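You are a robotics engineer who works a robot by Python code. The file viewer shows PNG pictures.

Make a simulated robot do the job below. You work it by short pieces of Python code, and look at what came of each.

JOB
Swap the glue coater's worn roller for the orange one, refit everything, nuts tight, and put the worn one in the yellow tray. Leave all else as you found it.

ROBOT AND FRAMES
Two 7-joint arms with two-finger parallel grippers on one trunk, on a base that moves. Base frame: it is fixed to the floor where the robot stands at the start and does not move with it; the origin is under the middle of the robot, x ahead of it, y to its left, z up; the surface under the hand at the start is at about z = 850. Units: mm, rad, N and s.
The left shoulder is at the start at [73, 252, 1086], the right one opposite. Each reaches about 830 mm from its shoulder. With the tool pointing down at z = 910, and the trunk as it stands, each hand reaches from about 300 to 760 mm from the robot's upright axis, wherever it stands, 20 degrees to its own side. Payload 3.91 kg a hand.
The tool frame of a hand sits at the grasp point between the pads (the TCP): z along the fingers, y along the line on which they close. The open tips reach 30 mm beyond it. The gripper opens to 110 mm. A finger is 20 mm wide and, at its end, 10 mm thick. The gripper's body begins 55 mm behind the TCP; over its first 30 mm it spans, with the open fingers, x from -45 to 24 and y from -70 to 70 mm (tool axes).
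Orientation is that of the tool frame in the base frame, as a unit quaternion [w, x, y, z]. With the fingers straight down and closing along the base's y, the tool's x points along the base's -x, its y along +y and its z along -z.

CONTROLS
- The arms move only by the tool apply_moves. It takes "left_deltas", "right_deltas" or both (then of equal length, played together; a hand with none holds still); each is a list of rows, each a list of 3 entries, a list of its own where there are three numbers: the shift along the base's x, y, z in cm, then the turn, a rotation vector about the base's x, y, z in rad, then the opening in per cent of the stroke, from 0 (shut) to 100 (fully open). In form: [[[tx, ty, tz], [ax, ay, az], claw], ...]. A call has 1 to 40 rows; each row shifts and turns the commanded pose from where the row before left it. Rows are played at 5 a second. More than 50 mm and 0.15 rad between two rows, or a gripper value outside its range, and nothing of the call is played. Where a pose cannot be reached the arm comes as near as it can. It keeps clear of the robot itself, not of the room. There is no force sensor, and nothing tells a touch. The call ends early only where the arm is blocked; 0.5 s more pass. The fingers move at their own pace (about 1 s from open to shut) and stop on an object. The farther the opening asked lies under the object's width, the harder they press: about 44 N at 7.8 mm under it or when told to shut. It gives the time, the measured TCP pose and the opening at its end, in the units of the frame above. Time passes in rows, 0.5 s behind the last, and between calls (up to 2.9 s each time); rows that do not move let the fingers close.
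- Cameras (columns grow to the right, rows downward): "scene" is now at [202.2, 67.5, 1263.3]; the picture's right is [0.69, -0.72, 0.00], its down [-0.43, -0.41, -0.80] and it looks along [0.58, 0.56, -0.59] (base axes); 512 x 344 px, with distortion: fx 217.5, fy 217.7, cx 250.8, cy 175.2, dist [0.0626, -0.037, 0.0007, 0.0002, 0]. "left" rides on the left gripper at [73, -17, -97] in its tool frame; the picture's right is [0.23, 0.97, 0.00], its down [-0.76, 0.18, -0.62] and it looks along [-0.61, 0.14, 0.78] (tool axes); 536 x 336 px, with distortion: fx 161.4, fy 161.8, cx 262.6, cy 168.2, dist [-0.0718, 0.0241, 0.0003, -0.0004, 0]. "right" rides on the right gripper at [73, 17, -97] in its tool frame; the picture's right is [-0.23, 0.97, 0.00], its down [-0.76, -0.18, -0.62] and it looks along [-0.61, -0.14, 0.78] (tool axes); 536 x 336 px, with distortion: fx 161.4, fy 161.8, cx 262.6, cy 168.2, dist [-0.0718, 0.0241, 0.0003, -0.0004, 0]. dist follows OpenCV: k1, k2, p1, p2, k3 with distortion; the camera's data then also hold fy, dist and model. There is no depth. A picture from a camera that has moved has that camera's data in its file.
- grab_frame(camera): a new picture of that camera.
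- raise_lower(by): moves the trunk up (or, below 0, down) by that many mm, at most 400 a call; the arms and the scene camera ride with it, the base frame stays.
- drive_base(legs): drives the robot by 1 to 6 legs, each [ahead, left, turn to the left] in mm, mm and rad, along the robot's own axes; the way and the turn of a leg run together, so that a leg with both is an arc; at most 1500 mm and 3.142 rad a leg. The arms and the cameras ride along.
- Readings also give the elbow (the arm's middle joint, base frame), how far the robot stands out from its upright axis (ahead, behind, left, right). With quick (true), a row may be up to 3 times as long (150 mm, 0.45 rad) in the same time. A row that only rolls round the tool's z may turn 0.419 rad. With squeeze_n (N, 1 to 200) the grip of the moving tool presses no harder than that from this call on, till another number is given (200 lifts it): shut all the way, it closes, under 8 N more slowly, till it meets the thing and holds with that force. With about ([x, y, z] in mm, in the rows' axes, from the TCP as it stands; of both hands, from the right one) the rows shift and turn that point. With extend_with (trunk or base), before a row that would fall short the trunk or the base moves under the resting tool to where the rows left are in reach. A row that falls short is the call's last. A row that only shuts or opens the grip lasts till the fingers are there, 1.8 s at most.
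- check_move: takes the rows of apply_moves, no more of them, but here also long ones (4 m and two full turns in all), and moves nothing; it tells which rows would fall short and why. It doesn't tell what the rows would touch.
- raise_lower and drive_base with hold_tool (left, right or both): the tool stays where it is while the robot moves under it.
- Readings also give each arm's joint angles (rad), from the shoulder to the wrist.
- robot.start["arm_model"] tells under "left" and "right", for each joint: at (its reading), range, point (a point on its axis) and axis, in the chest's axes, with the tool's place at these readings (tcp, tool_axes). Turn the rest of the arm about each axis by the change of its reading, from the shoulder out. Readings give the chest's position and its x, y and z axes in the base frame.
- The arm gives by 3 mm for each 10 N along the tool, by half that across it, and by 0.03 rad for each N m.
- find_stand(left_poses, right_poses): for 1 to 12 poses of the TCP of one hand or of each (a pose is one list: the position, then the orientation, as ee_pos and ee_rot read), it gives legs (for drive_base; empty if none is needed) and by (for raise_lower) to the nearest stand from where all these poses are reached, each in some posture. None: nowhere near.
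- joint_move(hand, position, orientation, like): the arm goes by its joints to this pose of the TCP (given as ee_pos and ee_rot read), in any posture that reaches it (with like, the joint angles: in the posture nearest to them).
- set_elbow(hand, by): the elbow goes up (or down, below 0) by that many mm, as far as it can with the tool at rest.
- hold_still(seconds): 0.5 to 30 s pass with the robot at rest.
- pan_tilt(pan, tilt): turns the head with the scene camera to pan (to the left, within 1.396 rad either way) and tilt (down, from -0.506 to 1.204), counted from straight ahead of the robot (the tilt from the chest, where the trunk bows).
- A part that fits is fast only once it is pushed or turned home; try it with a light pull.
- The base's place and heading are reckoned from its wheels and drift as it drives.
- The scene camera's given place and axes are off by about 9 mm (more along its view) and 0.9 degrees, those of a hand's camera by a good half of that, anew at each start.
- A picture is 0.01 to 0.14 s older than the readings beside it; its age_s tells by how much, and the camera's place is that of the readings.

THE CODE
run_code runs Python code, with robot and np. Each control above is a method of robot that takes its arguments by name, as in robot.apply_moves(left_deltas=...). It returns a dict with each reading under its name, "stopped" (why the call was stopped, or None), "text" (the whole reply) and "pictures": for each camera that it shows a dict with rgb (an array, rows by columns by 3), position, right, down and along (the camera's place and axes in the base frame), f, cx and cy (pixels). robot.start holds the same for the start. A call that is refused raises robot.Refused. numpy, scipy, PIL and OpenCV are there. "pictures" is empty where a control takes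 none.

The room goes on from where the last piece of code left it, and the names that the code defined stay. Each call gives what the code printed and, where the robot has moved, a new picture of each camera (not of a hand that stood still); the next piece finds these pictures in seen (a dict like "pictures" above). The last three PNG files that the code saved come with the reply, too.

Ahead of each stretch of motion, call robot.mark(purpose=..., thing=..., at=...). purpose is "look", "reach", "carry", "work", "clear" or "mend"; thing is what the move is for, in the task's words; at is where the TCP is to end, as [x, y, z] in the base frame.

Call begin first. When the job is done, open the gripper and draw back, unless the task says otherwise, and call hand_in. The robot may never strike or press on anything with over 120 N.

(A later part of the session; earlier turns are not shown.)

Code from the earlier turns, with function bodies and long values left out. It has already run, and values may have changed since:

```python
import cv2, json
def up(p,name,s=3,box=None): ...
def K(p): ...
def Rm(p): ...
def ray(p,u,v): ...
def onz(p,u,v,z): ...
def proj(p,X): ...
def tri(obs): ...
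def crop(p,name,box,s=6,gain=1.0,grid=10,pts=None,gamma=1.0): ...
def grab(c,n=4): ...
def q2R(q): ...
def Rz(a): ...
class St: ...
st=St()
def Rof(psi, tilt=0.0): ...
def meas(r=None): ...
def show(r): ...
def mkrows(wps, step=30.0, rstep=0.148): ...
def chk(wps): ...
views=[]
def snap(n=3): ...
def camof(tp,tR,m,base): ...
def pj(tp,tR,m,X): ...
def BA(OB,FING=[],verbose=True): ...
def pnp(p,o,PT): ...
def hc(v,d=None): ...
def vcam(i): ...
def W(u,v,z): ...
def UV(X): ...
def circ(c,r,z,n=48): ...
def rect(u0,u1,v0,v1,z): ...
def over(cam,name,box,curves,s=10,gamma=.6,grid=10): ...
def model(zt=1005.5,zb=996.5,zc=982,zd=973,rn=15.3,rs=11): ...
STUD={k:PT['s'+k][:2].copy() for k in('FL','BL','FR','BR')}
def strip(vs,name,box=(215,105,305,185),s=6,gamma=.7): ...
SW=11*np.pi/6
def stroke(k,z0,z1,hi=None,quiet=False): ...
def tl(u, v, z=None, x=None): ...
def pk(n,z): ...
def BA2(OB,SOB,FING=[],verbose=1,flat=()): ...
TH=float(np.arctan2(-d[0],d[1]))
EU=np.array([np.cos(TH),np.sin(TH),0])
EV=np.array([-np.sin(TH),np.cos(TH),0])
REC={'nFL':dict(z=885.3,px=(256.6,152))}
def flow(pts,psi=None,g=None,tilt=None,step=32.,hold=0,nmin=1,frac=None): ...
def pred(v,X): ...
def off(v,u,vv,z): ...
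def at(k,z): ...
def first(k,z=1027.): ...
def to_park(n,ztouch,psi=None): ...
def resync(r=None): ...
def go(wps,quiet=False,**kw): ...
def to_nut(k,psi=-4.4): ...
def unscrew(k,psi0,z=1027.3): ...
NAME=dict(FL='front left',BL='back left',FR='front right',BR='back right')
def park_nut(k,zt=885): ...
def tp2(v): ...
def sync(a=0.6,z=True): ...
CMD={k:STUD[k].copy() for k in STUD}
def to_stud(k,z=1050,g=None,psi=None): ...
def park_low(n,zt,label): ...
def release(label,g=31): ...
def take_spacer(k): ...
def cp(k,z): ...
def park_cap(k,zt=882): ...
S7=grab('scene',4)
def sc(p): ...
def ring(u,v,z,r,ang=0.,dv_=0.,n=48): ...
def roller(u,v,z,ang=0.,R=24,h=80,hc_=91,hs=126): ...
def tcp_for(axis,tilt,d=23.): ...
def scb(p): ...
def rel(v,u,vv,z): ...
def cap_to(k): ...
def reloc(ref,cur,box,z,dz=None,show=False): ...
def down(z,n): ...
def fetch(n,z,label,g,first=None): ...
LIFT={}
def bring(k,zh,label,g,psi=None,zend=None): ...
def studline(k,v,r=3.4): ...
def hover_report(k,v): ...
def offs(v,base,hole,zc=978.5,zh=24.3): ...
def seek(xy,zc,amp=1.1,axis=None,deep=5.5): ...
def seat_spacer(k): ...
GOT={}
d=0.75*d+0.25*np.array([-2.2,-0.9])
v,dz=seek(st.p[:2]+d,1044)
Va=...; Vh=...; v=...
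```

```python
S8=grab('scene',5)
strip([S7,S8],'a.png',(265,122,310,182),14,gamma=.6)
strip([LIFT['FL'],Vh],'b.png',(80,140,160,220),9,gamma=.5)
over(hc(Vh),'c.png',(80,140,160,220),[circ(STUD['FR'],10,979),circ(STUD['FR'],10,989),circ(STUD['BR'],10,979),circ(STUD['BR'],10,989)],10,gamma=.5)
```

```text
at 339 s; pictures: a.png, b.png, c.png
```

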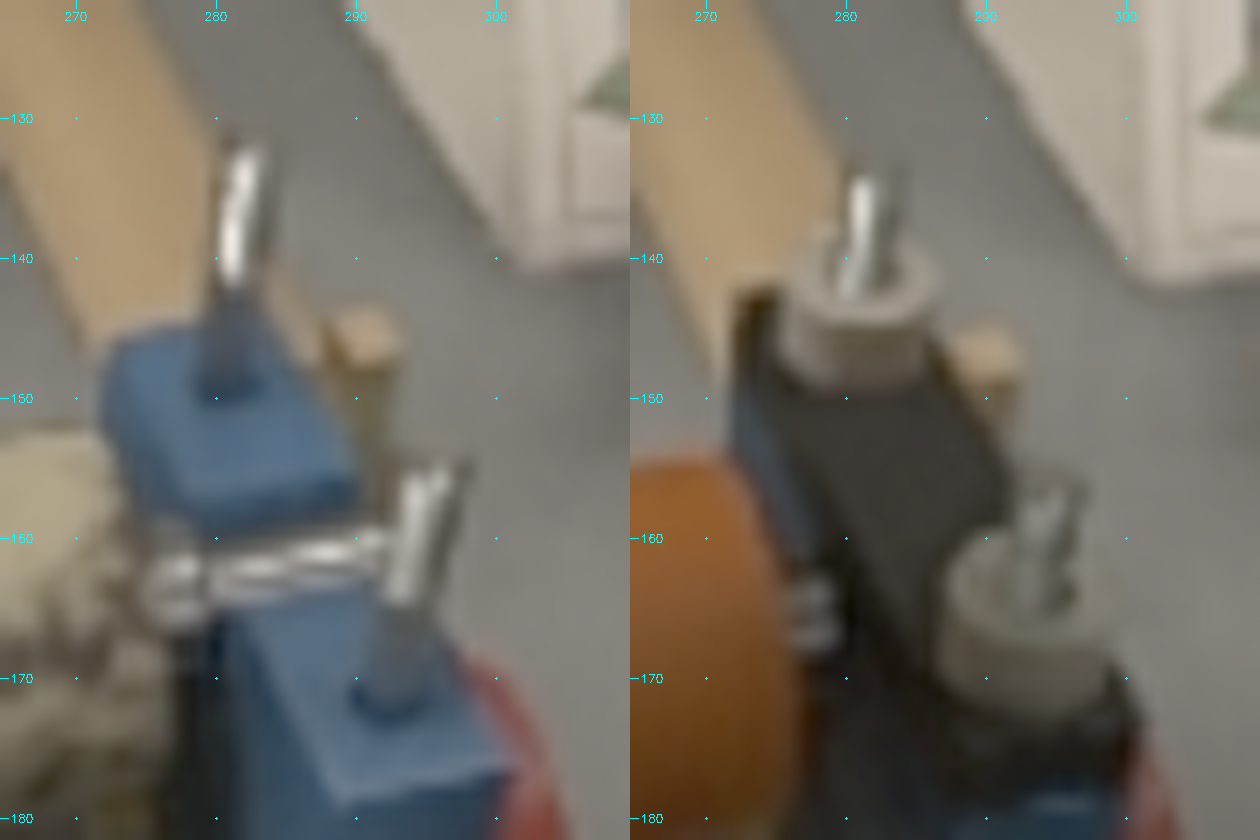

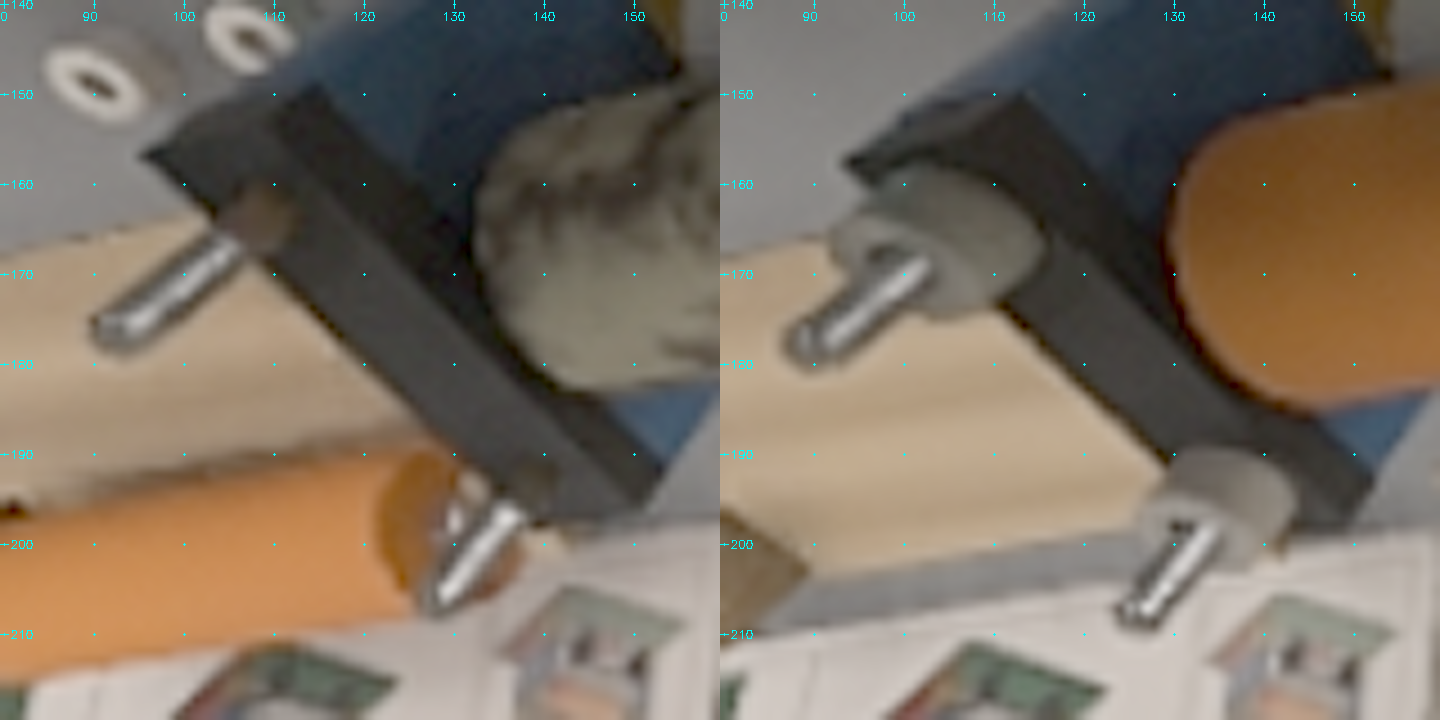

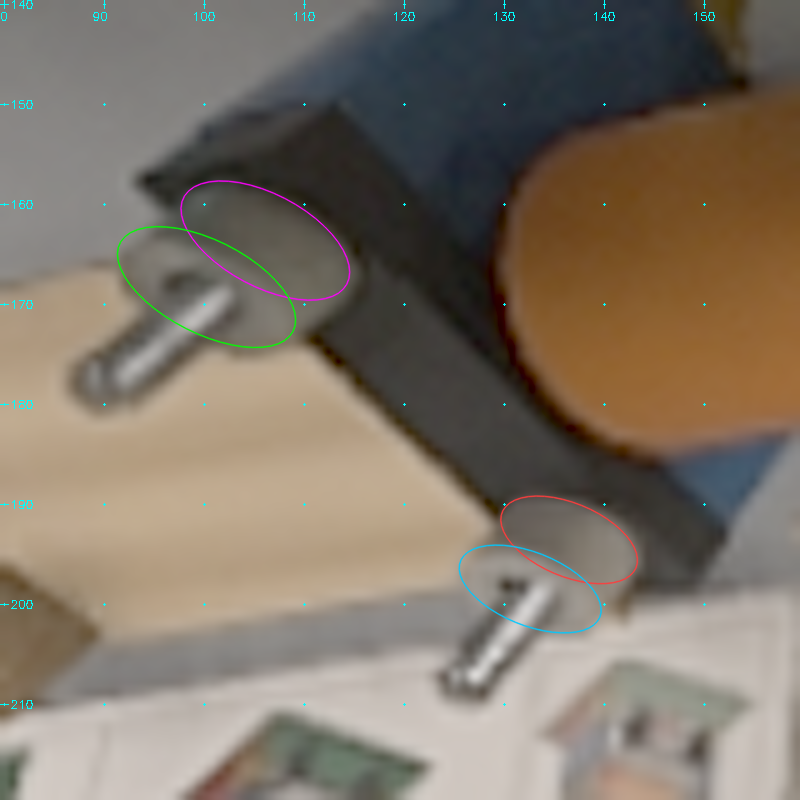

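```python
d=offs(Vh,(256.4,129.9),(256.3,154.6),zh=23.5)
d=0.75*d+0.25*np.array([-0.3-1.5,-2.5])
v,dz=seek(st.p[:2]+d,1043.7,deep=9)
strip([Vh,v],'a.png',(240,118,280,170),14,gamma=.5)
```

```text
foot [-0.4  -1.83 70.84] part [-1.83 -0.97 23.5 ]
move (world) [-1.5  -0.96] (u,v) -1.6130477374994592 -0.7630630276262842
t 341.1 p [ 464.2  465.5 1033.6] dp [ 0.48  2.05 -1.1 ] drot [0.002, 0.004, 0.003] psi 0.13 open 18.9 q [2.433, 0.086, -1.566, 1.546, -1.237, 1.613, -1.662] 
dz -0.5595567617820052
at 341 s; pictures: scene, right, a.png
```

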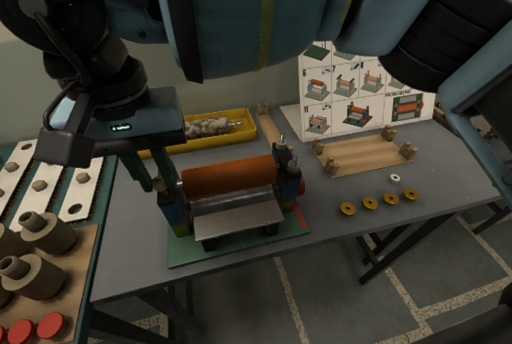

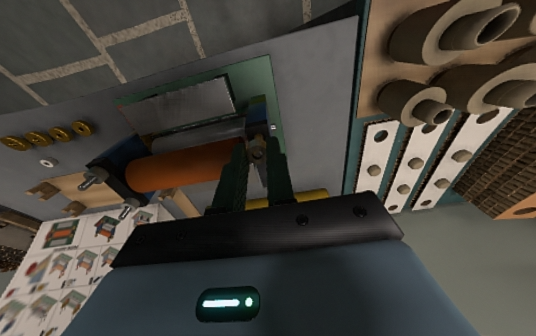

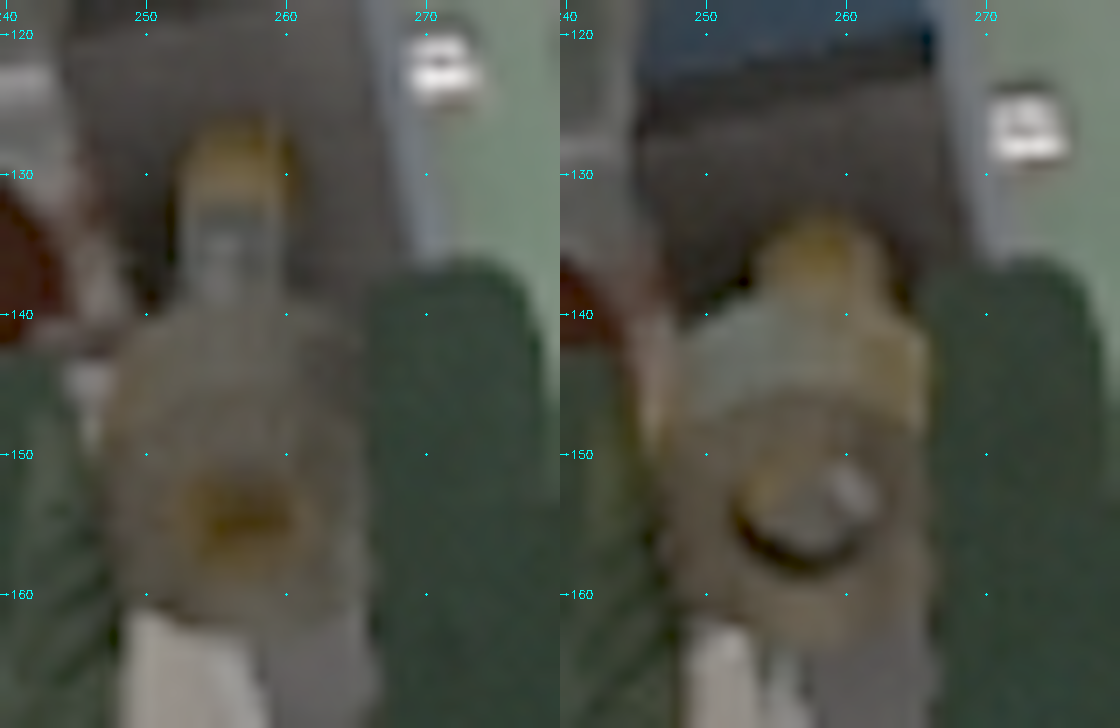

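```python
def seat_spacer(k,dxy=(0,0)):
    xy=st.p[:2]+np.array(dxy)
    r=go([dict(p=np.r_[xy,1027],n=1),dict(p=np.r_[xy,1018.5],n=2)]); v=snap(1); dz=0.5*(v['tp']+tp2(v))[2]-st.p[2]; print('dz',dz)
    if dz>2.6: return v,False
    go([dict(p=np.r_[xy,1011.5],n=2),dict(n=1)]); v=snap(2); GOT[k]=(st.p.copy(),0.5*(v['tp']+tp2(v)))
    robot.mark(purpose='clear',thing=NAME[k]+' spacer',at=list(at(k,1050)))
    go([dict(g=31,n=1)]); return v,True
v,ok=seat_spacer('FL',(0.7*EV-0.2*EU)[:2])
if ok:
    Va=fetch('sBL',883.8,'back left spacer',31)
    strip([v,REC['sBL']['v'],Va],'b.png',(235,125,280,175),9,gamma=.5)
    Vh=bring('BL',1049,'back left spacer',8); hover_report('BL',Vh)
    strip([LIFT['BL'],Vh],'c.png',(235,108,285,170),12,gamma=.5)
else: strip([v],'a.png',(240,118,280,170),14,gamma=.5)
```

```text
t 342.0 p [ 463.   465.9 1022. ] dp [-0.44  1.78  3.5 ] drot [0.0, 0.0, 0.003] psi 0.13 open 18.9 q [2.429, 0.086, -1.567, 1.555, -1.25, 1.606, -1.655] 
dz 4.7000000000000455
at 342 s; pictures: scene, right, a.png
```

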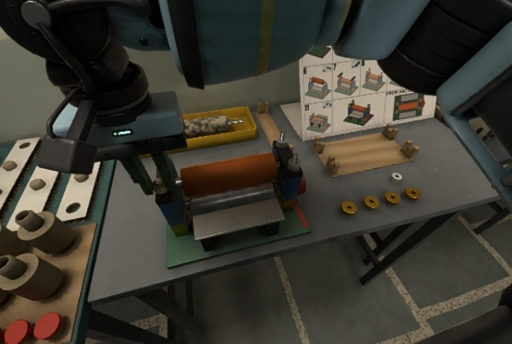

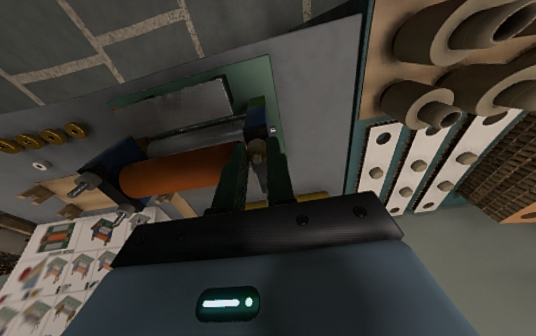

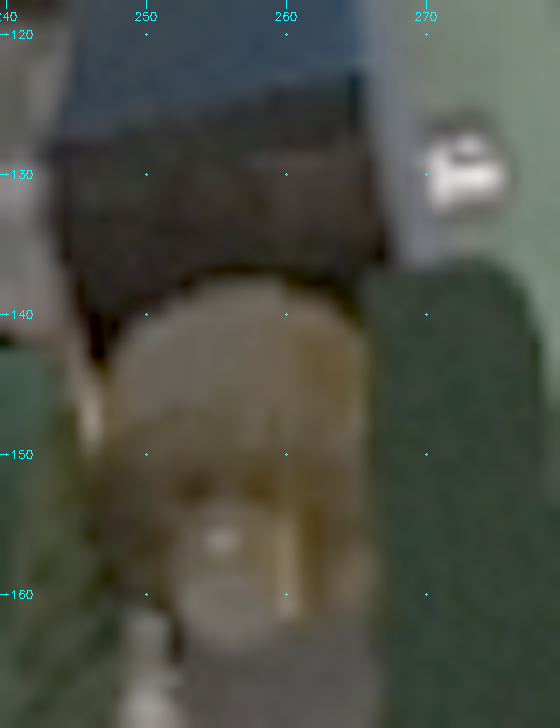

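```python
def wiggle(c,z,rad=0.9,a0=0.,n=6):
    w=[dict(p=np.r_[c+rad*(np.cos(a0+i*2*np.pi/n)*EU+np.sin(a0+i*2*np.pi/n)*EV)[:2],z],n=1) for i in range(n)]
    go(w+[dict(p=np.r_[c,z-1],n=1),dict(n=1)]); v=snap(2); dz=0.5*(v['tp']+tp2(v))[2]-st.p[2]; print('dz',dz); return v,dz
v2,dz=wiggle(st.p[:2]+0.6*EU[:2],1019.5)
strip([v,v2],'a.png',(240,118,280,175),12,gamma=.5)
```

```text
t 343.7 p [ 463.1  465.7 1022. ] dp [-0.93  1.5   3.5 ] drot [0.002, 0.002, 0.003] psi 0.13 open 18.9 q [2.428, 0.089, -1.566, 1.557, -1.25, 1.604, -1.656] 
dz 4.864101095403498
at 344 s; pictures: scene, a.png
```

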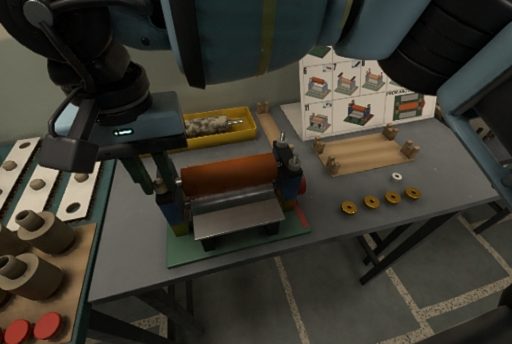

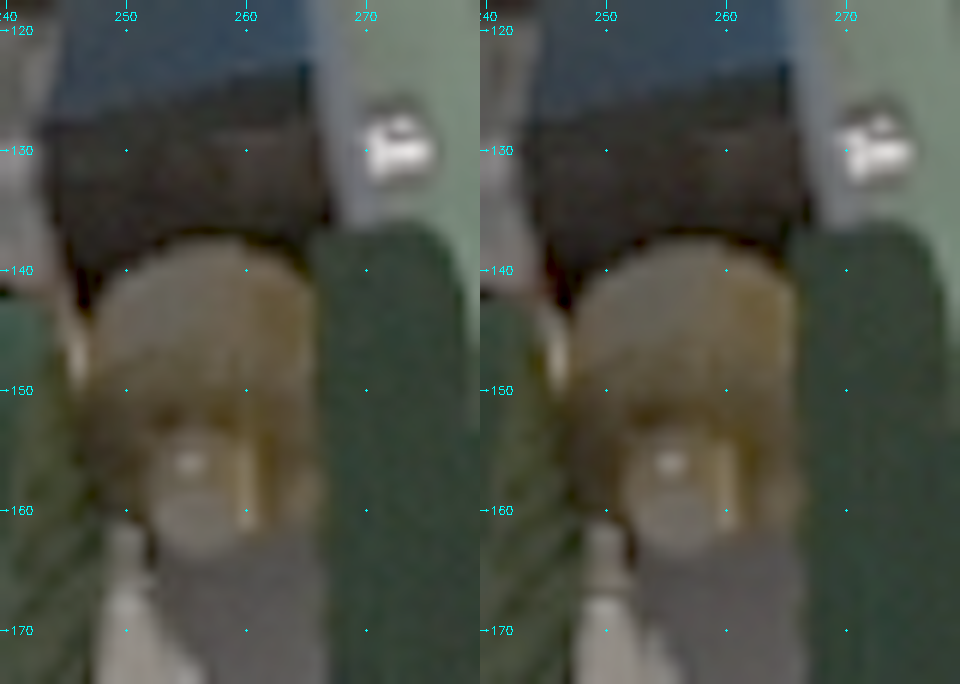

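```python
xy=st.p[:2]+0.7*EU[:2]-0.3*EV[:2]
r=go([dict(p=np.r_[st.p[:2],1024],n=1),dict(p=np.r_[xy,1024],n=1),dict(n=1),dict(p=np.r_[xy,1018],n=3),dict(n=1)]); v3=snap(2); dz=0.5*(v3['tp']+tp2(v3))[2]-st.p[2]; print('dz',dz)
strip([v2,v3],'a.png',(240,118,280,175),12,gamma=.5)
```

```text
t 345.2 p [ 464.7  464.5 1017.8] dp [-0.06  0.51 -0.2 ] drot [-0.0, 0.002, 0.001] psi 0.13 open 18.9 q [2.421, 0.087, -1.571, 1.559, -1.255, 1.602, -1.653] 
dz 0.7261549843535704
at 345 s; pictures: scene, right, a.png
```

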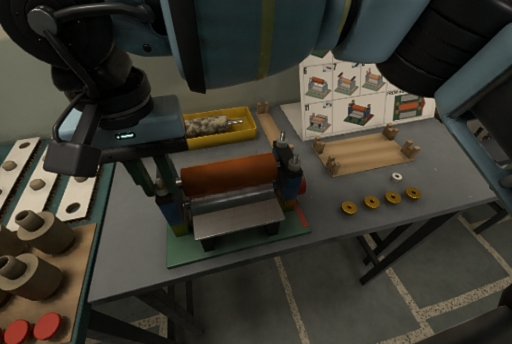

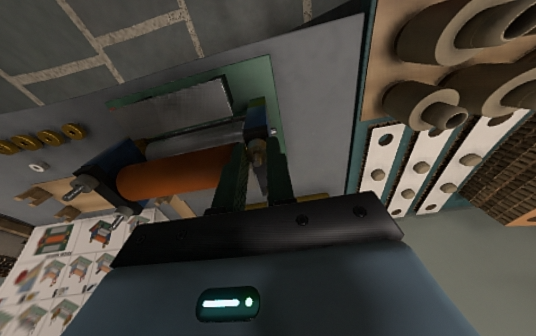

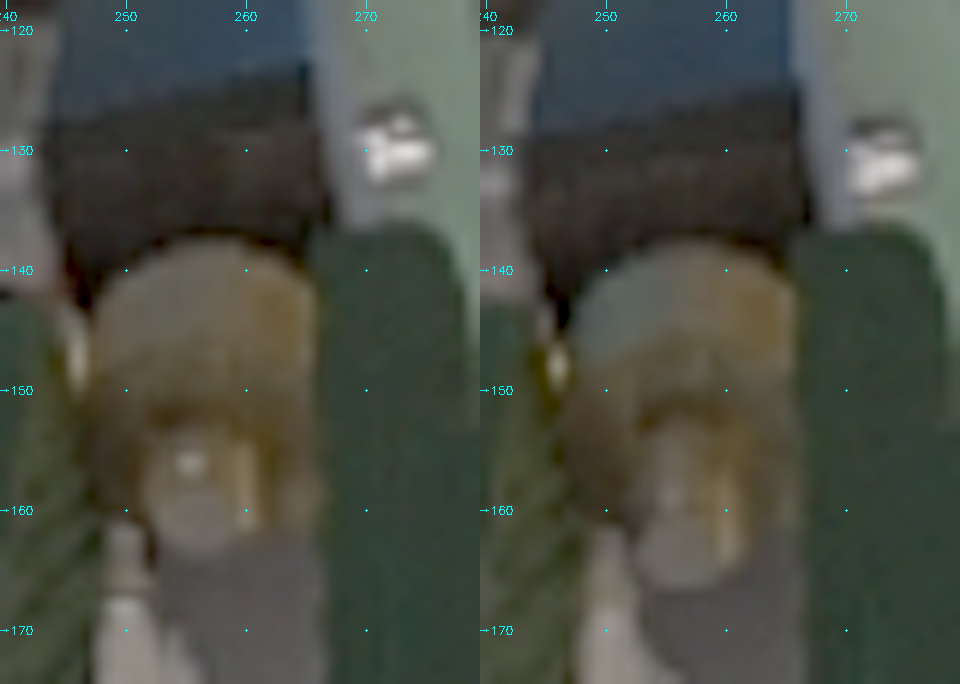

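```python
go([dict(p=np.r_[st.p[:2],1011],n=2),dict(n=1)]); v=snap(2); GOT['FL']=(st.p.copy(),0.5*(v['tp']+tp2(v)))
robot.mark(purpose='clear',thing='front left spacer',at=list(at('FL',1050)))
go([dict(g=31,n=1)])
st.p+=np.array([0,0.8,0])
Va=fetch('sBL',883.8,'back left spacer',31)
strip([v,REC['sBL']['v'],Va],'b.png',(235,125,280,175),9,gamma=.5)
Vh=bring('BL',1049,'back left spacer',8); hover_report('BL',Vh)
strip([LIFT['BL'],Vh],'c.png',(235,108,285,170),12,gamma=.5)
```

```text
t 345.9 p [ 463.7  465.5 1013.7] dp [-1.06  1.51  2.7 ] drot [-0.0, 0.002, 0.003] psi 0.13 open 18.9 q [2.412, 0.087, -1.576, 1.564, -1.264, 1.595, -1.651] 
t 346.5 p [ 465.6  465.  1012.2] dp [0.84 1.01 1.2 ] drot [-0.0, 0.002, 0.003] psi 0.13 open 33.5 q [2.41, 0.091, -1.578, 1.566, -1.265, 1.593, -1.651] 
t 351.7 p [538.9 -13.9 883.1] dp [-0.3   0.01 -0.7 ] drot [-0.0, 0.002, 0.003] psi 0.13 open 33.5 q [2.152, 1.347, -1.667, 1.904, -1.576, 1.522, -2.573] 
t 352.3 p [539. -14. 883.] dp [-0.2  -0.09 -0.8 ] drot [-0.0, 0.002, 0.003] psi 0.13 open 18.8 q [2.152, 1.347, -1.667, 1.904, -1.576, 1.522, -2.573] 
t 357.0 p [ 523.8  473.5 1049. ] dp [-0.2  1.2  0. ] drot [-0.0, 0.002, 0.003] psi 0.13 open 18.8 q [2.429, 0.023, -1.543, 1.265, -1.271, 1.7, -1.864] 
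vs lifted (array([-0.3,  0.1]), np.float32(0.9328602)) lifted-stud [0.92 0.79] now-stud [   0.2     1.17 1049.83]
at 357 s; pictures: scene, right, b.png, c.png
```

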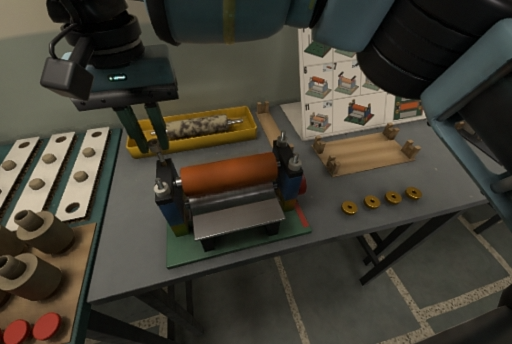

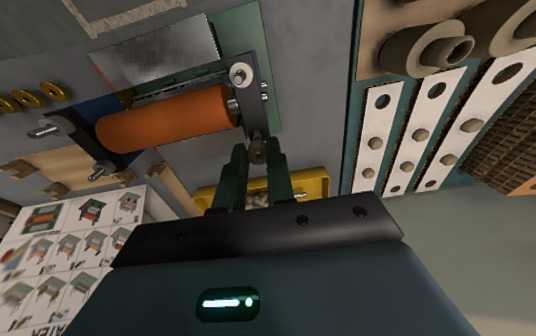

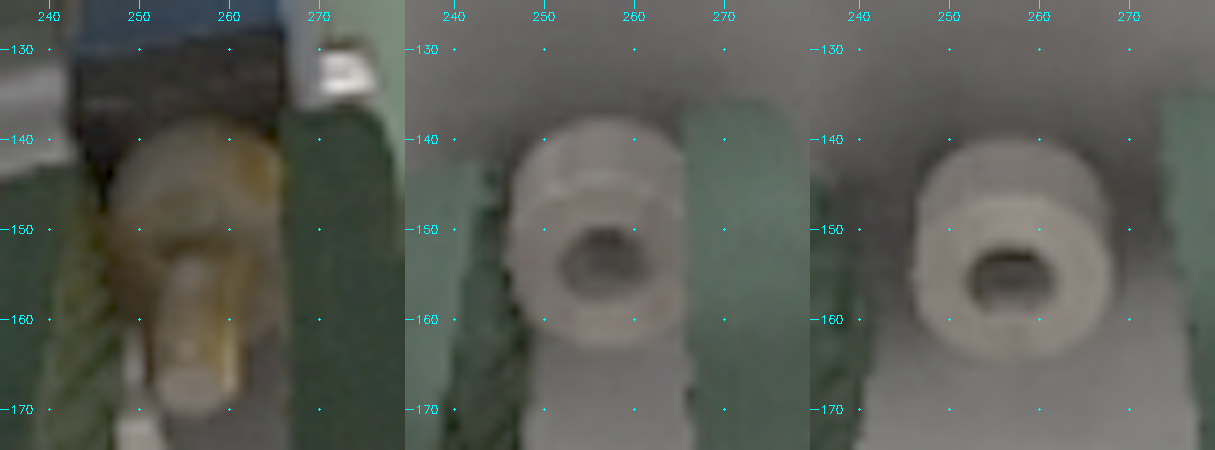

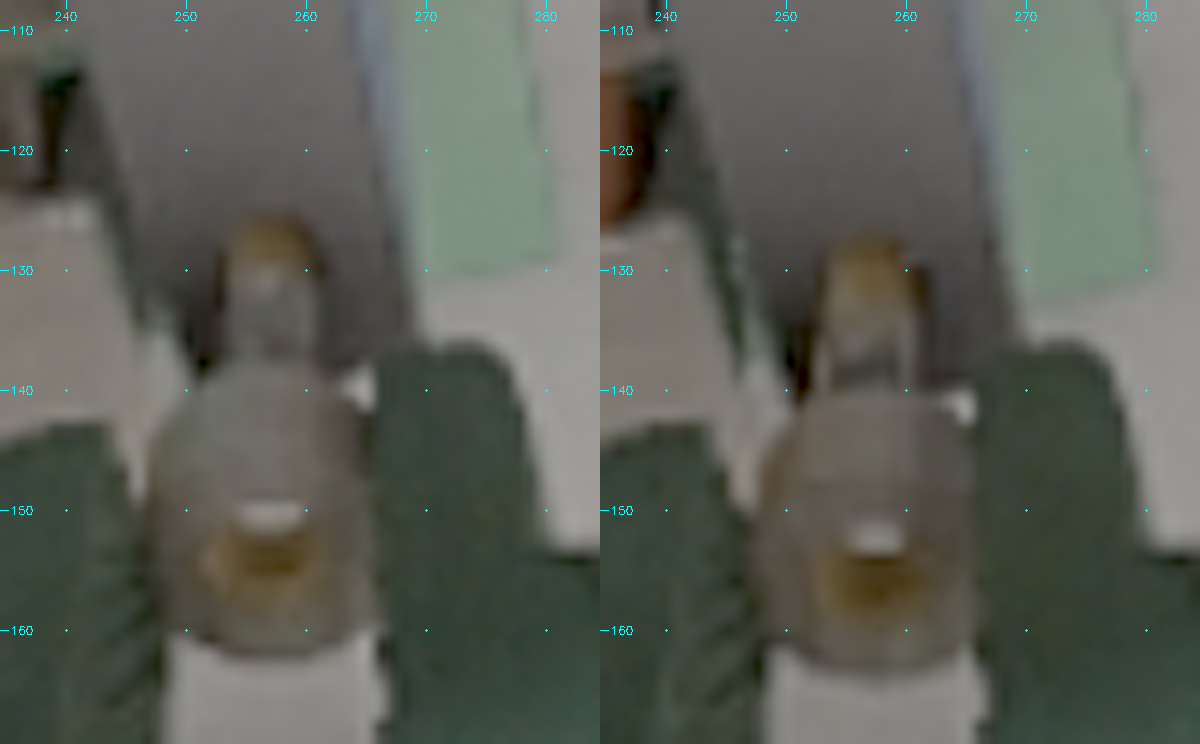

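```python
d=offs(Vh,(257.3,130.7),(257,155.6),zh=23.3)
d=d+0.9*EU[:2]
v,dz=seek(st.p[:2]+d,1043.7,deep=12,amp=0.9)
strip([Vh,v],'a.png',(240,118,280,170),14,gamma=.5)
```

```text
foot [-1.8  -1.16 71.33] part [-2.88 -0.59 23.3 ]
move (world) [-1.1  -0.72] (u,v) -1.1809974466642055 -0.569463314639121
t 358.9 p [ 522.3  471.5 1031. ] dp [-1.49 -0.2  -0.7 ] drot [-0.0, 0.002, 0.003] psi 0.13 open 18.8 q [2.402, 0.037, -1.557, 1.304, -1.29, 1.672, -1.847] 
dz -0.6738523393055402
at 359 s; pictures: scene, right, a.png
```

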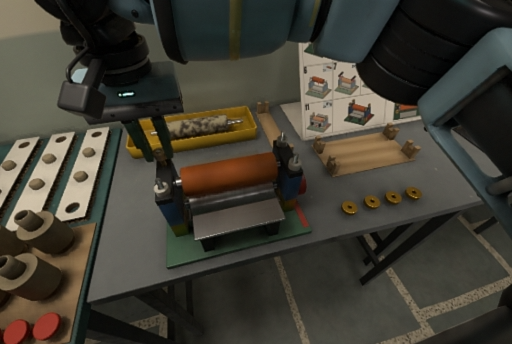

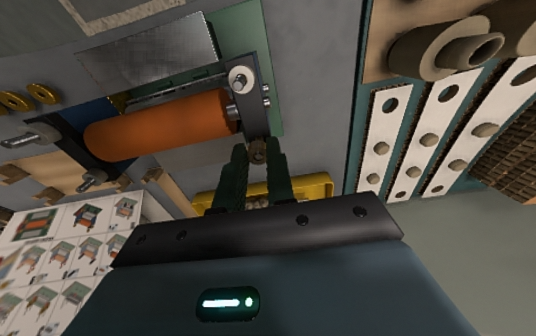

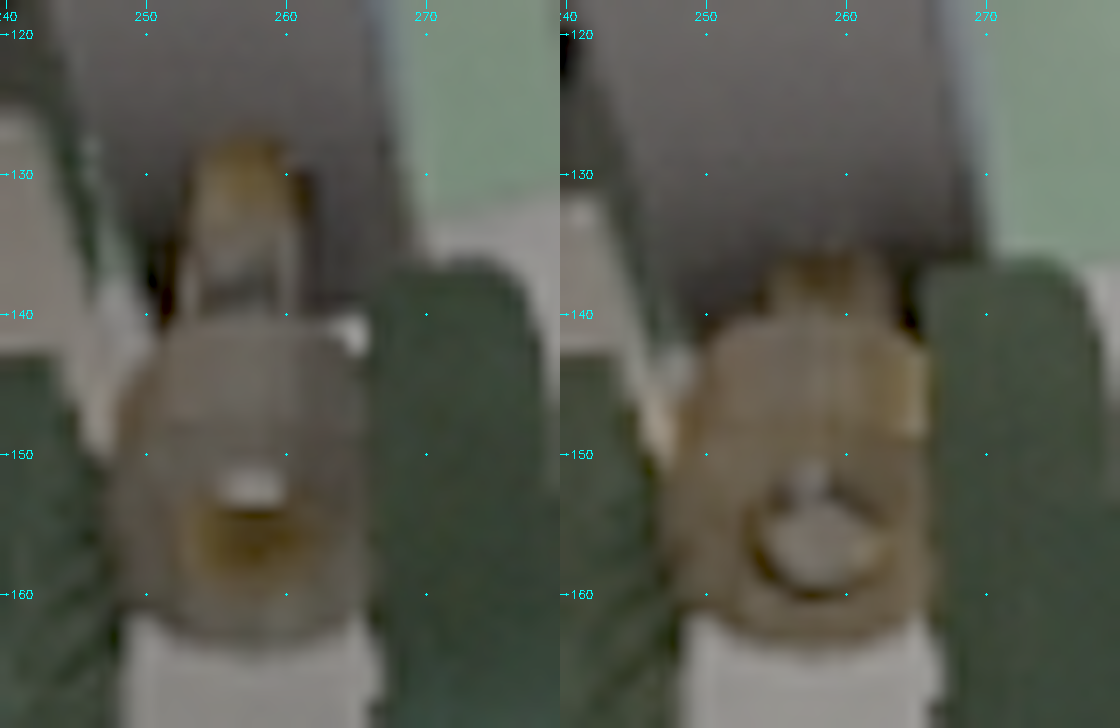

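```python
v,ok=seat_spacer('BL',(0.4*EV+0.3*EU)[:2]); print(ok)
strip([v],'a.png',(240,118,280,175),10,gamma=.5)
```

```text
t 359.8 p [ 522.8  472.8 1023.4] dp [-1.24  0.67  4.9 ] drot [0.006, 0.0, 0.003] psi 0.13 open 18.8 q [2.389, 0.038, -1.562, 1.311, -1.302, 1.656, -1.845] 
dz 5.914442120857302
False
at 360 s; pictures: scene, right, a.png
```

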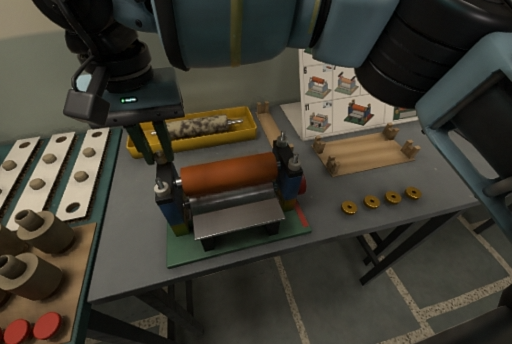

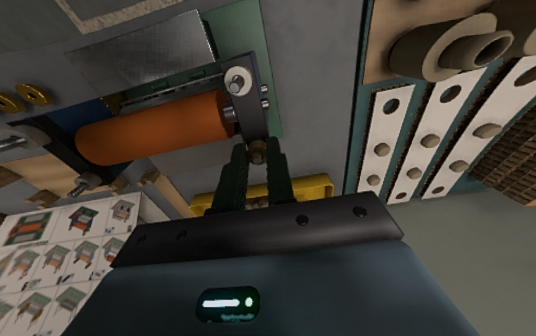

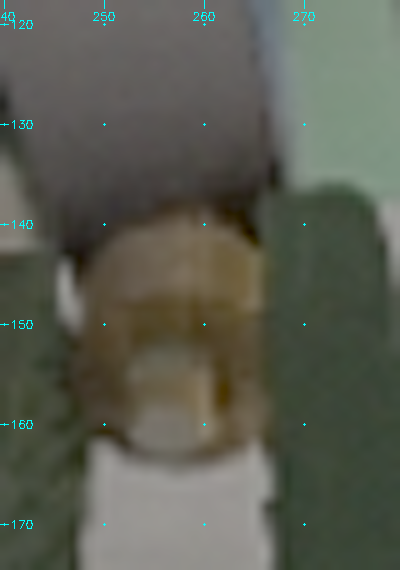

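```python
xy=st.p[:2]-0.7*EV[:2]
r=go([dict(p=np.r_[st.p[:2],1025],n=1),dict(p=np.r_[xy,1025],n=1),dict(n=1),dict(p=np.r_[xy,1018.5],n=3),dict(n=1)]); v3=snap(2); dz=0.5*(v3['tp']+tp2(v3))[2]-st.p[2]; print('dz',dz)
strip([v,v3],'a.png',(240,118,280,175),10,gamma=.5)
```

```text
t 361.4 p [ 523.5  471.6 1017.3] dp [-0.63  0.16 -1.2 ] drot [0.002, 0.006, 0.003] psi 0.13 open 18.8 q [2.379, 0.045, -1.564, 1.323, -1.307, 1.653, -1.84] 
dz -0.38301978268032144
at 361 s; pictures: scene, right, a.png
```

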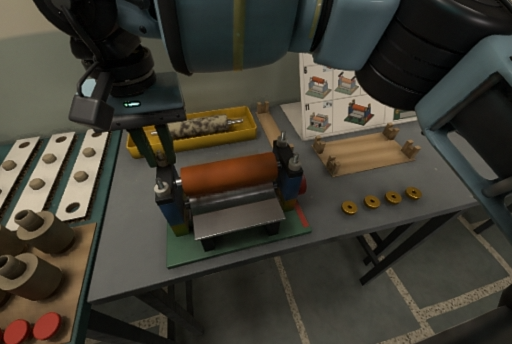

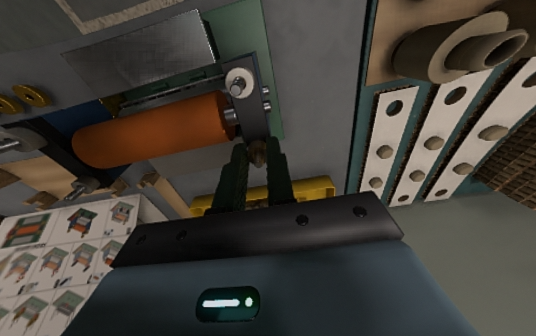

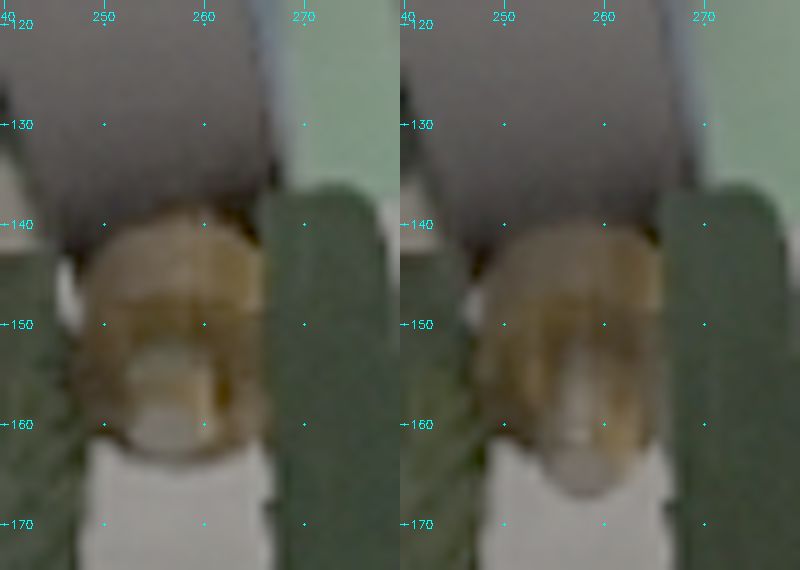

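```python
go([dict(p=np.r_[st.p[:2],1011],n=2),dict(n=1)]); v=snap(2); GOT['BL']=(st.p.copy(),0.5*(v['tp']+tp2(v)))
robot.mark(purpose='clear',thing='back left spacer',at=list(at('BL',1050)))
go([dict(g=31,n=1)])
for k in GOT: print(k,GOT[k][0][:2]-STUD[k],GOT[k][1]-at(k,0))
def fetch_nut(k):
    n='n'+k; robot.mark(purpose='reach',thing=NAME[k]+' nut',at=list(pk(n,887)))
    a=UV(st.p); b=UV(pk(n,0)); pts=[W(a[0],a[1],1056)]
    if a[1]>0: pts+=[W(a[0],a[1]-45,1070),W(a[0]*.5+b[0]*.5,-100,1072)]
    else: pts+=[W(a[0],a[1]-30,1066)]
    pts+=[W(b[0],-205,1040),W(b[0],b[1]+3,955),pk(n,915)]
    go(flow(pts,psi=TH,g=38,step=34,hold=max(1,1052-st.p[2]))+[dict(p=pk(n,897),n=2),dict(p=pk(n,889),n=2),dict(n=1)])
    return snap(3)
Va=fetch_nut('FL'); print(0.5*(Va['tp']+tp2(Va)))
crop(Va,'a.png',(235,125,280,175),14,gamma=.6)
```

```text
t 362.1 p [ 524.1  471.2 1014.2] dp [-0.03 -0.24  3.2 ] drot [0.004, 0.002, 0.005] psi 0.13 open 18.8 q [2.372, 0.047, -1.567, 1.328, -1.314, 1.644, -1.838] 
t 362.9 p [ 524.7  469.6 1010.1] dp [ 0.57 -1.84 -0.9 ] drot [0.004, 0.002, 0.005] psi 0.13 open 33.8 q [2.367, 0.051, -1.573, 1.335, -1.319, 1.639, -1.836] 
FR [ 0.5 -2. ] [  -0.32   -1.09 1015.39]
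BR [-1.43 -1.05] [  -1.14   -0.16 1024.07]
FL [-0.54 -0.81] [  -1.15    1.27 1014.23]
BL [ 0.2  -1.25] [  -0.95   -0.61 1014.65]
t 367.3 p [471.4 130.5 890.6] dp [-1.86  1.71  1.6 ] drot [-0.004, 0.002, 0.005] psi 0.13 open 41.1 q [2.147, 1.133, -1.646, 2.234, -1.581, 1.534, -2.032] 
[470.87 130.65 890.4 ]
at 367 s; pictures: scene, right, a.png
```

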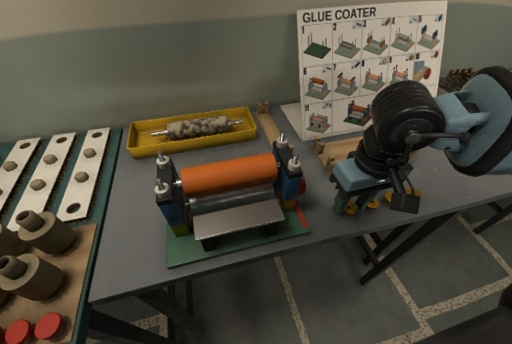

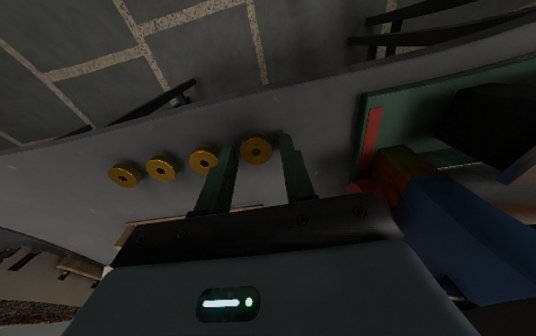

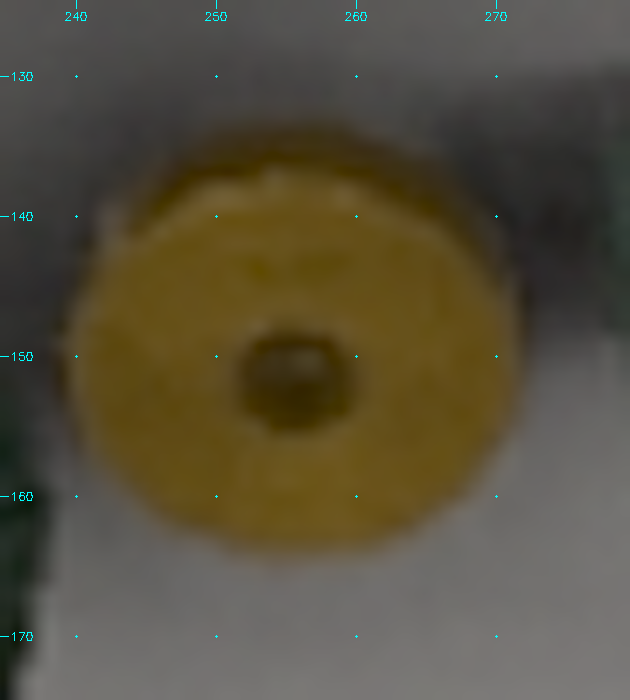

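```python
def nuthole(v,guess=(256.5,152)):
    # centre of the nut's outline (brass-coloured blob), and of its hole
    im=cv2.resize(v['rgb'][125:180,232:282].astype(np.float32),None,fx=6,fy=6,interpolation=cv2.INTER_CUBIC)
    sat=(im[...,0]-im[...,2])/(im[...,0]+im[...,2]+8); m=(sat>0.33).astype(np.uint8)
    n,lab,stt,cen=cv2.connectedComponentsWithStats(m); i=1+np.argmax(stt[1:,4]); cs,_=cv2.findContours((lab==i).astype(np.uint8),cv2.RETR_EXTERNAL,cv2.CHAIN_APPROX_NONE)
    (a,b),(w,h),an=cv2.fitEllipse(cv2.convexHull(max(cs,key=len))); return np.array([232+(a+.5)/6-.5,125+(b+.5)/6-.5]),w/6,h/6
print(nuthole(Va))
OFFH=np.array([255.6,151.7])-nuthole(Va)[0]; print(OFFH)
def nut_off(v):
    z=0.5*(v['tp']+tp2(v))[2]; h=nuthole(v)[0]+OFFH; t=tl(*h,z=z-862.3); d=(v['tR']@np.r_[t[:2],0])[:2]; print('hole',h,'tool',t,'move',d); return d,z
def centre_nut(v):
    d,z=nut_off(v)
    go([dict(p=np.r_[st.p[:2]+0.85*d,st.p[2]-(z-886.3)],n=1),dict(n=1)]); v=snap(3); d,z=nut_off(v); return v,d,z
Vb,d,z=centre_nut(Va)
```

```text
(array([255.47, 149.  ]), 30.659011840820312, 33.30199940999349)
[0.13 2.7 ]
hole [255.6 151.7] tool [-1.59 -1.69 28.1 ] move [ 1.8  -1.47]
t 368.0 p [474.2 127.2 885.8] dp [-0.59 -0.34  0.9 ] drot [-0.004, 0.002, 0.005] psi 0.13 open 41.1 q [2.136, 1.134, -1.649, 2.227, -1.592, 1.527, -2.04] 
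hole [256.61 152.09] tool [ 0.05 -0.23 24.5 ] move [-0.02 -0.23]
at 368 s; pictures: scene, right
```

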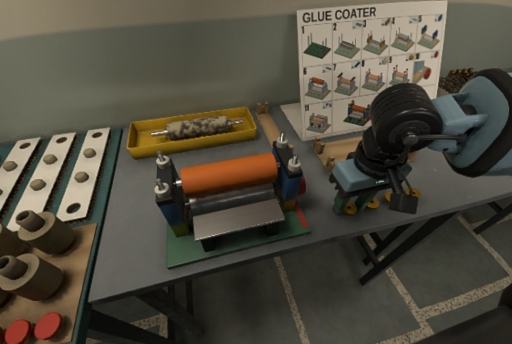

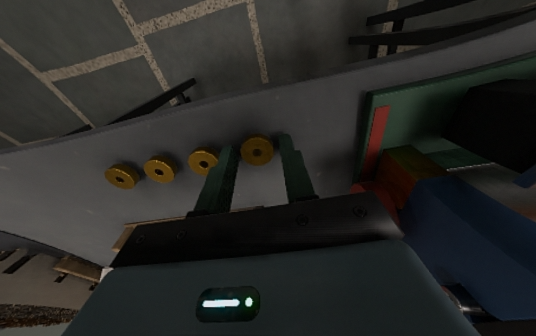

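```python
st.R=Rz(0.004)@st.R; st.p+=np.array([-0.4,0.2,0.5])
HI=dict(FL=1.2,BL=1.08,FR=1.16,BR=1.04)
def bring_nut(k,zh=1051):
    go([dict(g=15,n=1)])
    robot.mark(purpose='carry',thing=NAME[k]+' nut',at=list(at(k,1031)))
    u,v,_=UV(at(k,0)); p0=UV(st.p)
    pts=[W(p0[0],p0[1],945),W(p0[0]*.7+u*.3,min(p0[1]+60,-205),1040)]
    if v>0: pts+=[W(u,-100,1072),W(u,v-40,1070)]
    else: pts+=[W(u,v-35,1069)]
    pts+=[at(k,zh+9)]
    go(flow(pts,step=34,psi=HI[k]-0.25,hold=100)+[dict(p=at(k,zh),psi=HI[k],n=3),dict(n=1)]); return snap(4)
Vh=bring_nut('FL'); print(0.5*(Vh['tp']+tp2(Vh))-at('FL',0),nuthole(Vh))
# reference pictures from unscrewing: nut concentric with the stud
REF={k:[v for v in views if np.linalg.norm(v['tp'][:2]-STUD[k])<4 and 1035<v['tp'][2]<1042 and 26<v['open']<30] for k in STUD}
for k in REF: print(k,[0.5*(v['tp']+tp2(v))[2] for v in REF[k]])
def spm(v,k): return [circ(STUD[k],10,979),circ(STUD[k],10,989)]
strip([REF['FL'][0],REF['FL'][-1],Vh],'a.png',(238,112,278,168),13,gamma=.5)
```

```text
t 368.7 p [473.9 129.3 885.1] dp [-0.49  1.56 -0.3 ] drot [0.006, 0.002, -0.003] psi 0.13 open 28.9 q [2.135, 1.136, -1.648, 2.227, -1.59, 1.52, -2.033] 
t 372.7 p [ 466.2  463.9 1049.8] dp [ 0.9 -0.9 -1.2] drot [0.005, 0.003, 0.001] psi 1.20 open 28.9 q [2.375, 0.08, -1.44, 1.522, -1.3, 1.73, -2.714] 
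[   0.65   -0.3  1049.88] (array([255.53, 149.14]), 32.41757456461588, 35.427757263183594)
FL [np.float64(1037.0807767474344), np.float64(1040.937967554417)]
BL [np.float64(1035.5003244643738), np.float64(1039.492420993414)]
FR [np.float64(1037.0040708955971)]
BR [np.float64(1036.878256223918), np.float64(1040.1782562239182)]
at 373 s; pictures: scene, right, a.png
```

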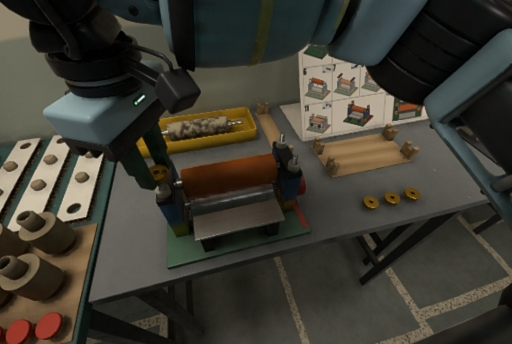

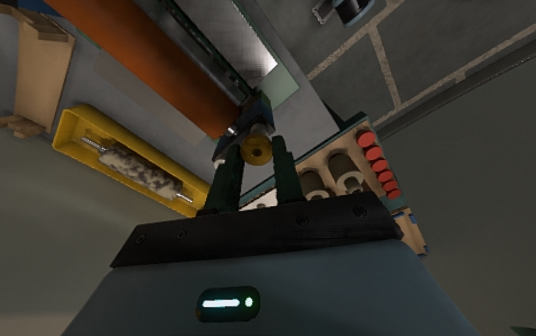

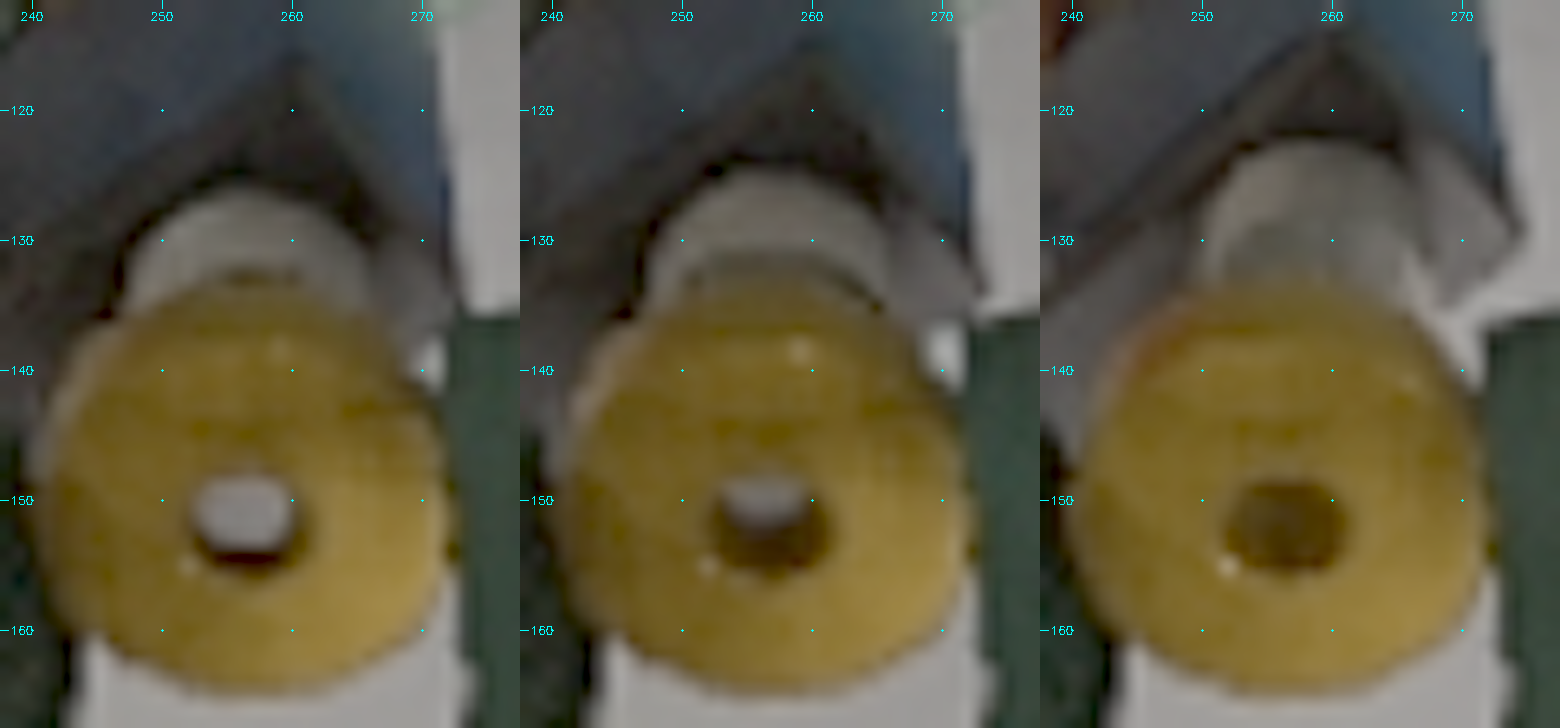

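```python
def zz(v): return 0.5*(v['tp']+tp2(v))[2]
def spc(v,u,vv): t=tl(u,vv,z=zz(v)-979); return t[:2]
ra=spc(REF['FL'][0],256.7,126.4); rb=spc(REF['FL'][1],257.0,124.4); now=spc(Vh,258.3,122.3); print(ra,rb,now)
SPREF=0.5*(ra+rb)
d=(Vh['tR']@np.r_[now-SPREF,0])[:2]; print('move by spacer',d)
for ref in REF['FL']: print('offset by cap',reloc(ref,Vh,(240,112,273,126),975))
```

```text
[9.09 1.27] [9.5  1.59] [7.78 2.39]
move by spacer [-0.34  1.76]
offset by cap (array([ 1.6, -3.1]), np.float32(0.8506207))
offset by cap (array([ 1.8, -2.7]), np.float32(0.867205))
at 373 s; pictures: none, as the robot has not moved
```

```python
v,dz=seek(st.p[:2]+[-0.8,2.0],1045,deep=7,amp=1.0)
strip([REF['FL'][0],v],'a.png',(238,118,278,168),13,gamma=.5)
```

```text
t 374.6 p [ 465.3  466.6 1036.9] dp [ 0.8 -0.2 -1.1] drot [0.0, 0.0, -0.006] psi 1.20 open 28.9 q [2.358, 0.073, -1.452, 1.531, -1.319, 1.714, -2.702] 
dz -0.34999999999990905
at 375 s; pictures: scene, right, a.png
```

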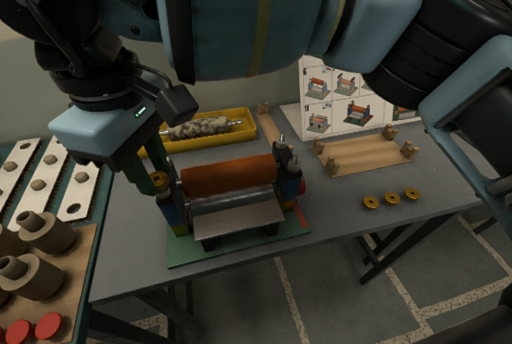

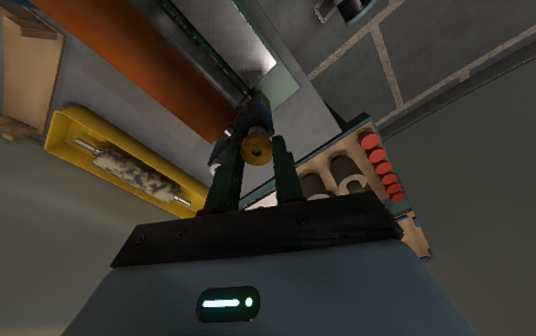

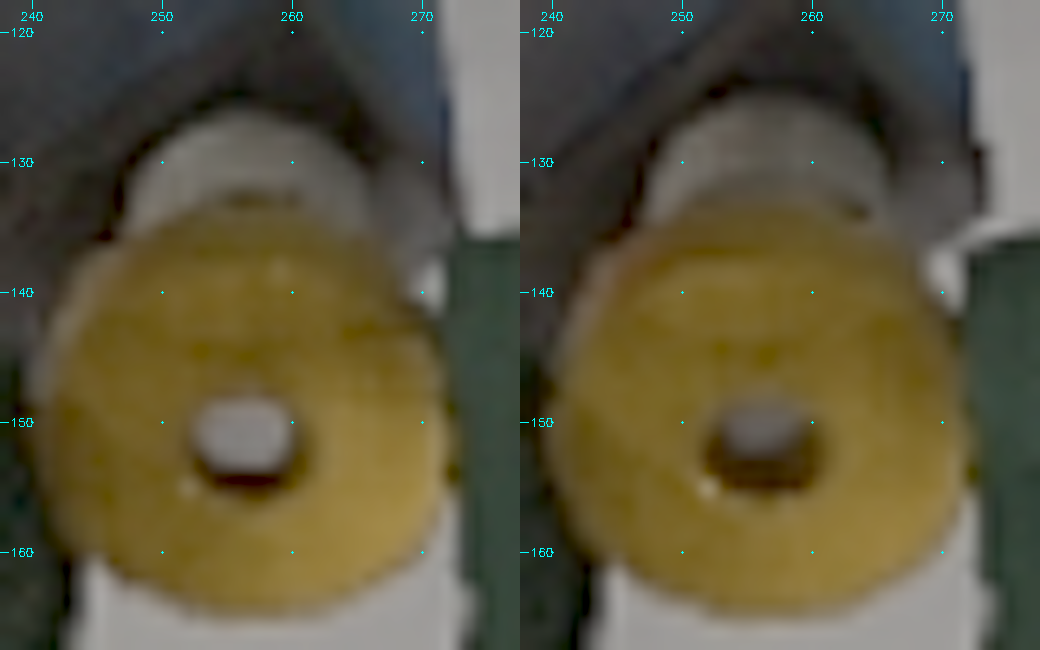

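```python
CMD['FL']=np.array([464.9,465.9])
robot.mark(purpose='work',thing='front left nut',at=list(at('FL',1028)))
r=go([dict(p=at('FL',1030),n=3),dict(n=1)]); Va=snap(2); print(zz(Va))
r=go([dict(psi=st.psi-0.6,n=3),dict(psi=st.psi-SW,p=at('FL',1029),rstep=0.415)]); Vb=snap(2); print(zz(Vb))
strip([Va,Vb],'a.png',(238,118,278,168),13,gamma=.5)
```

```text
t 375.5 p [ 465.   465.9 1032.4] dp [0.1 0.  2.4] drot [0.0, 0.0, -0.006] psi 1.20 open 28.9 q [2.349, 0.077, -1.459, 1.538, -1.33, 1.705, -2.702] 
1032.6
t 379.2 p [ 464.6  467.7 1030.2] dp [-0.3  1.8  1.2] drot [0.002, -0.001, 0.0] psi -4.56 open 28.9 q [2.897, -0.042, -2.105, 1.541, -0.686, 1.197, 2.737] 
1030.6105300820195
at 379 s; pictures: scene, right, a.png
```

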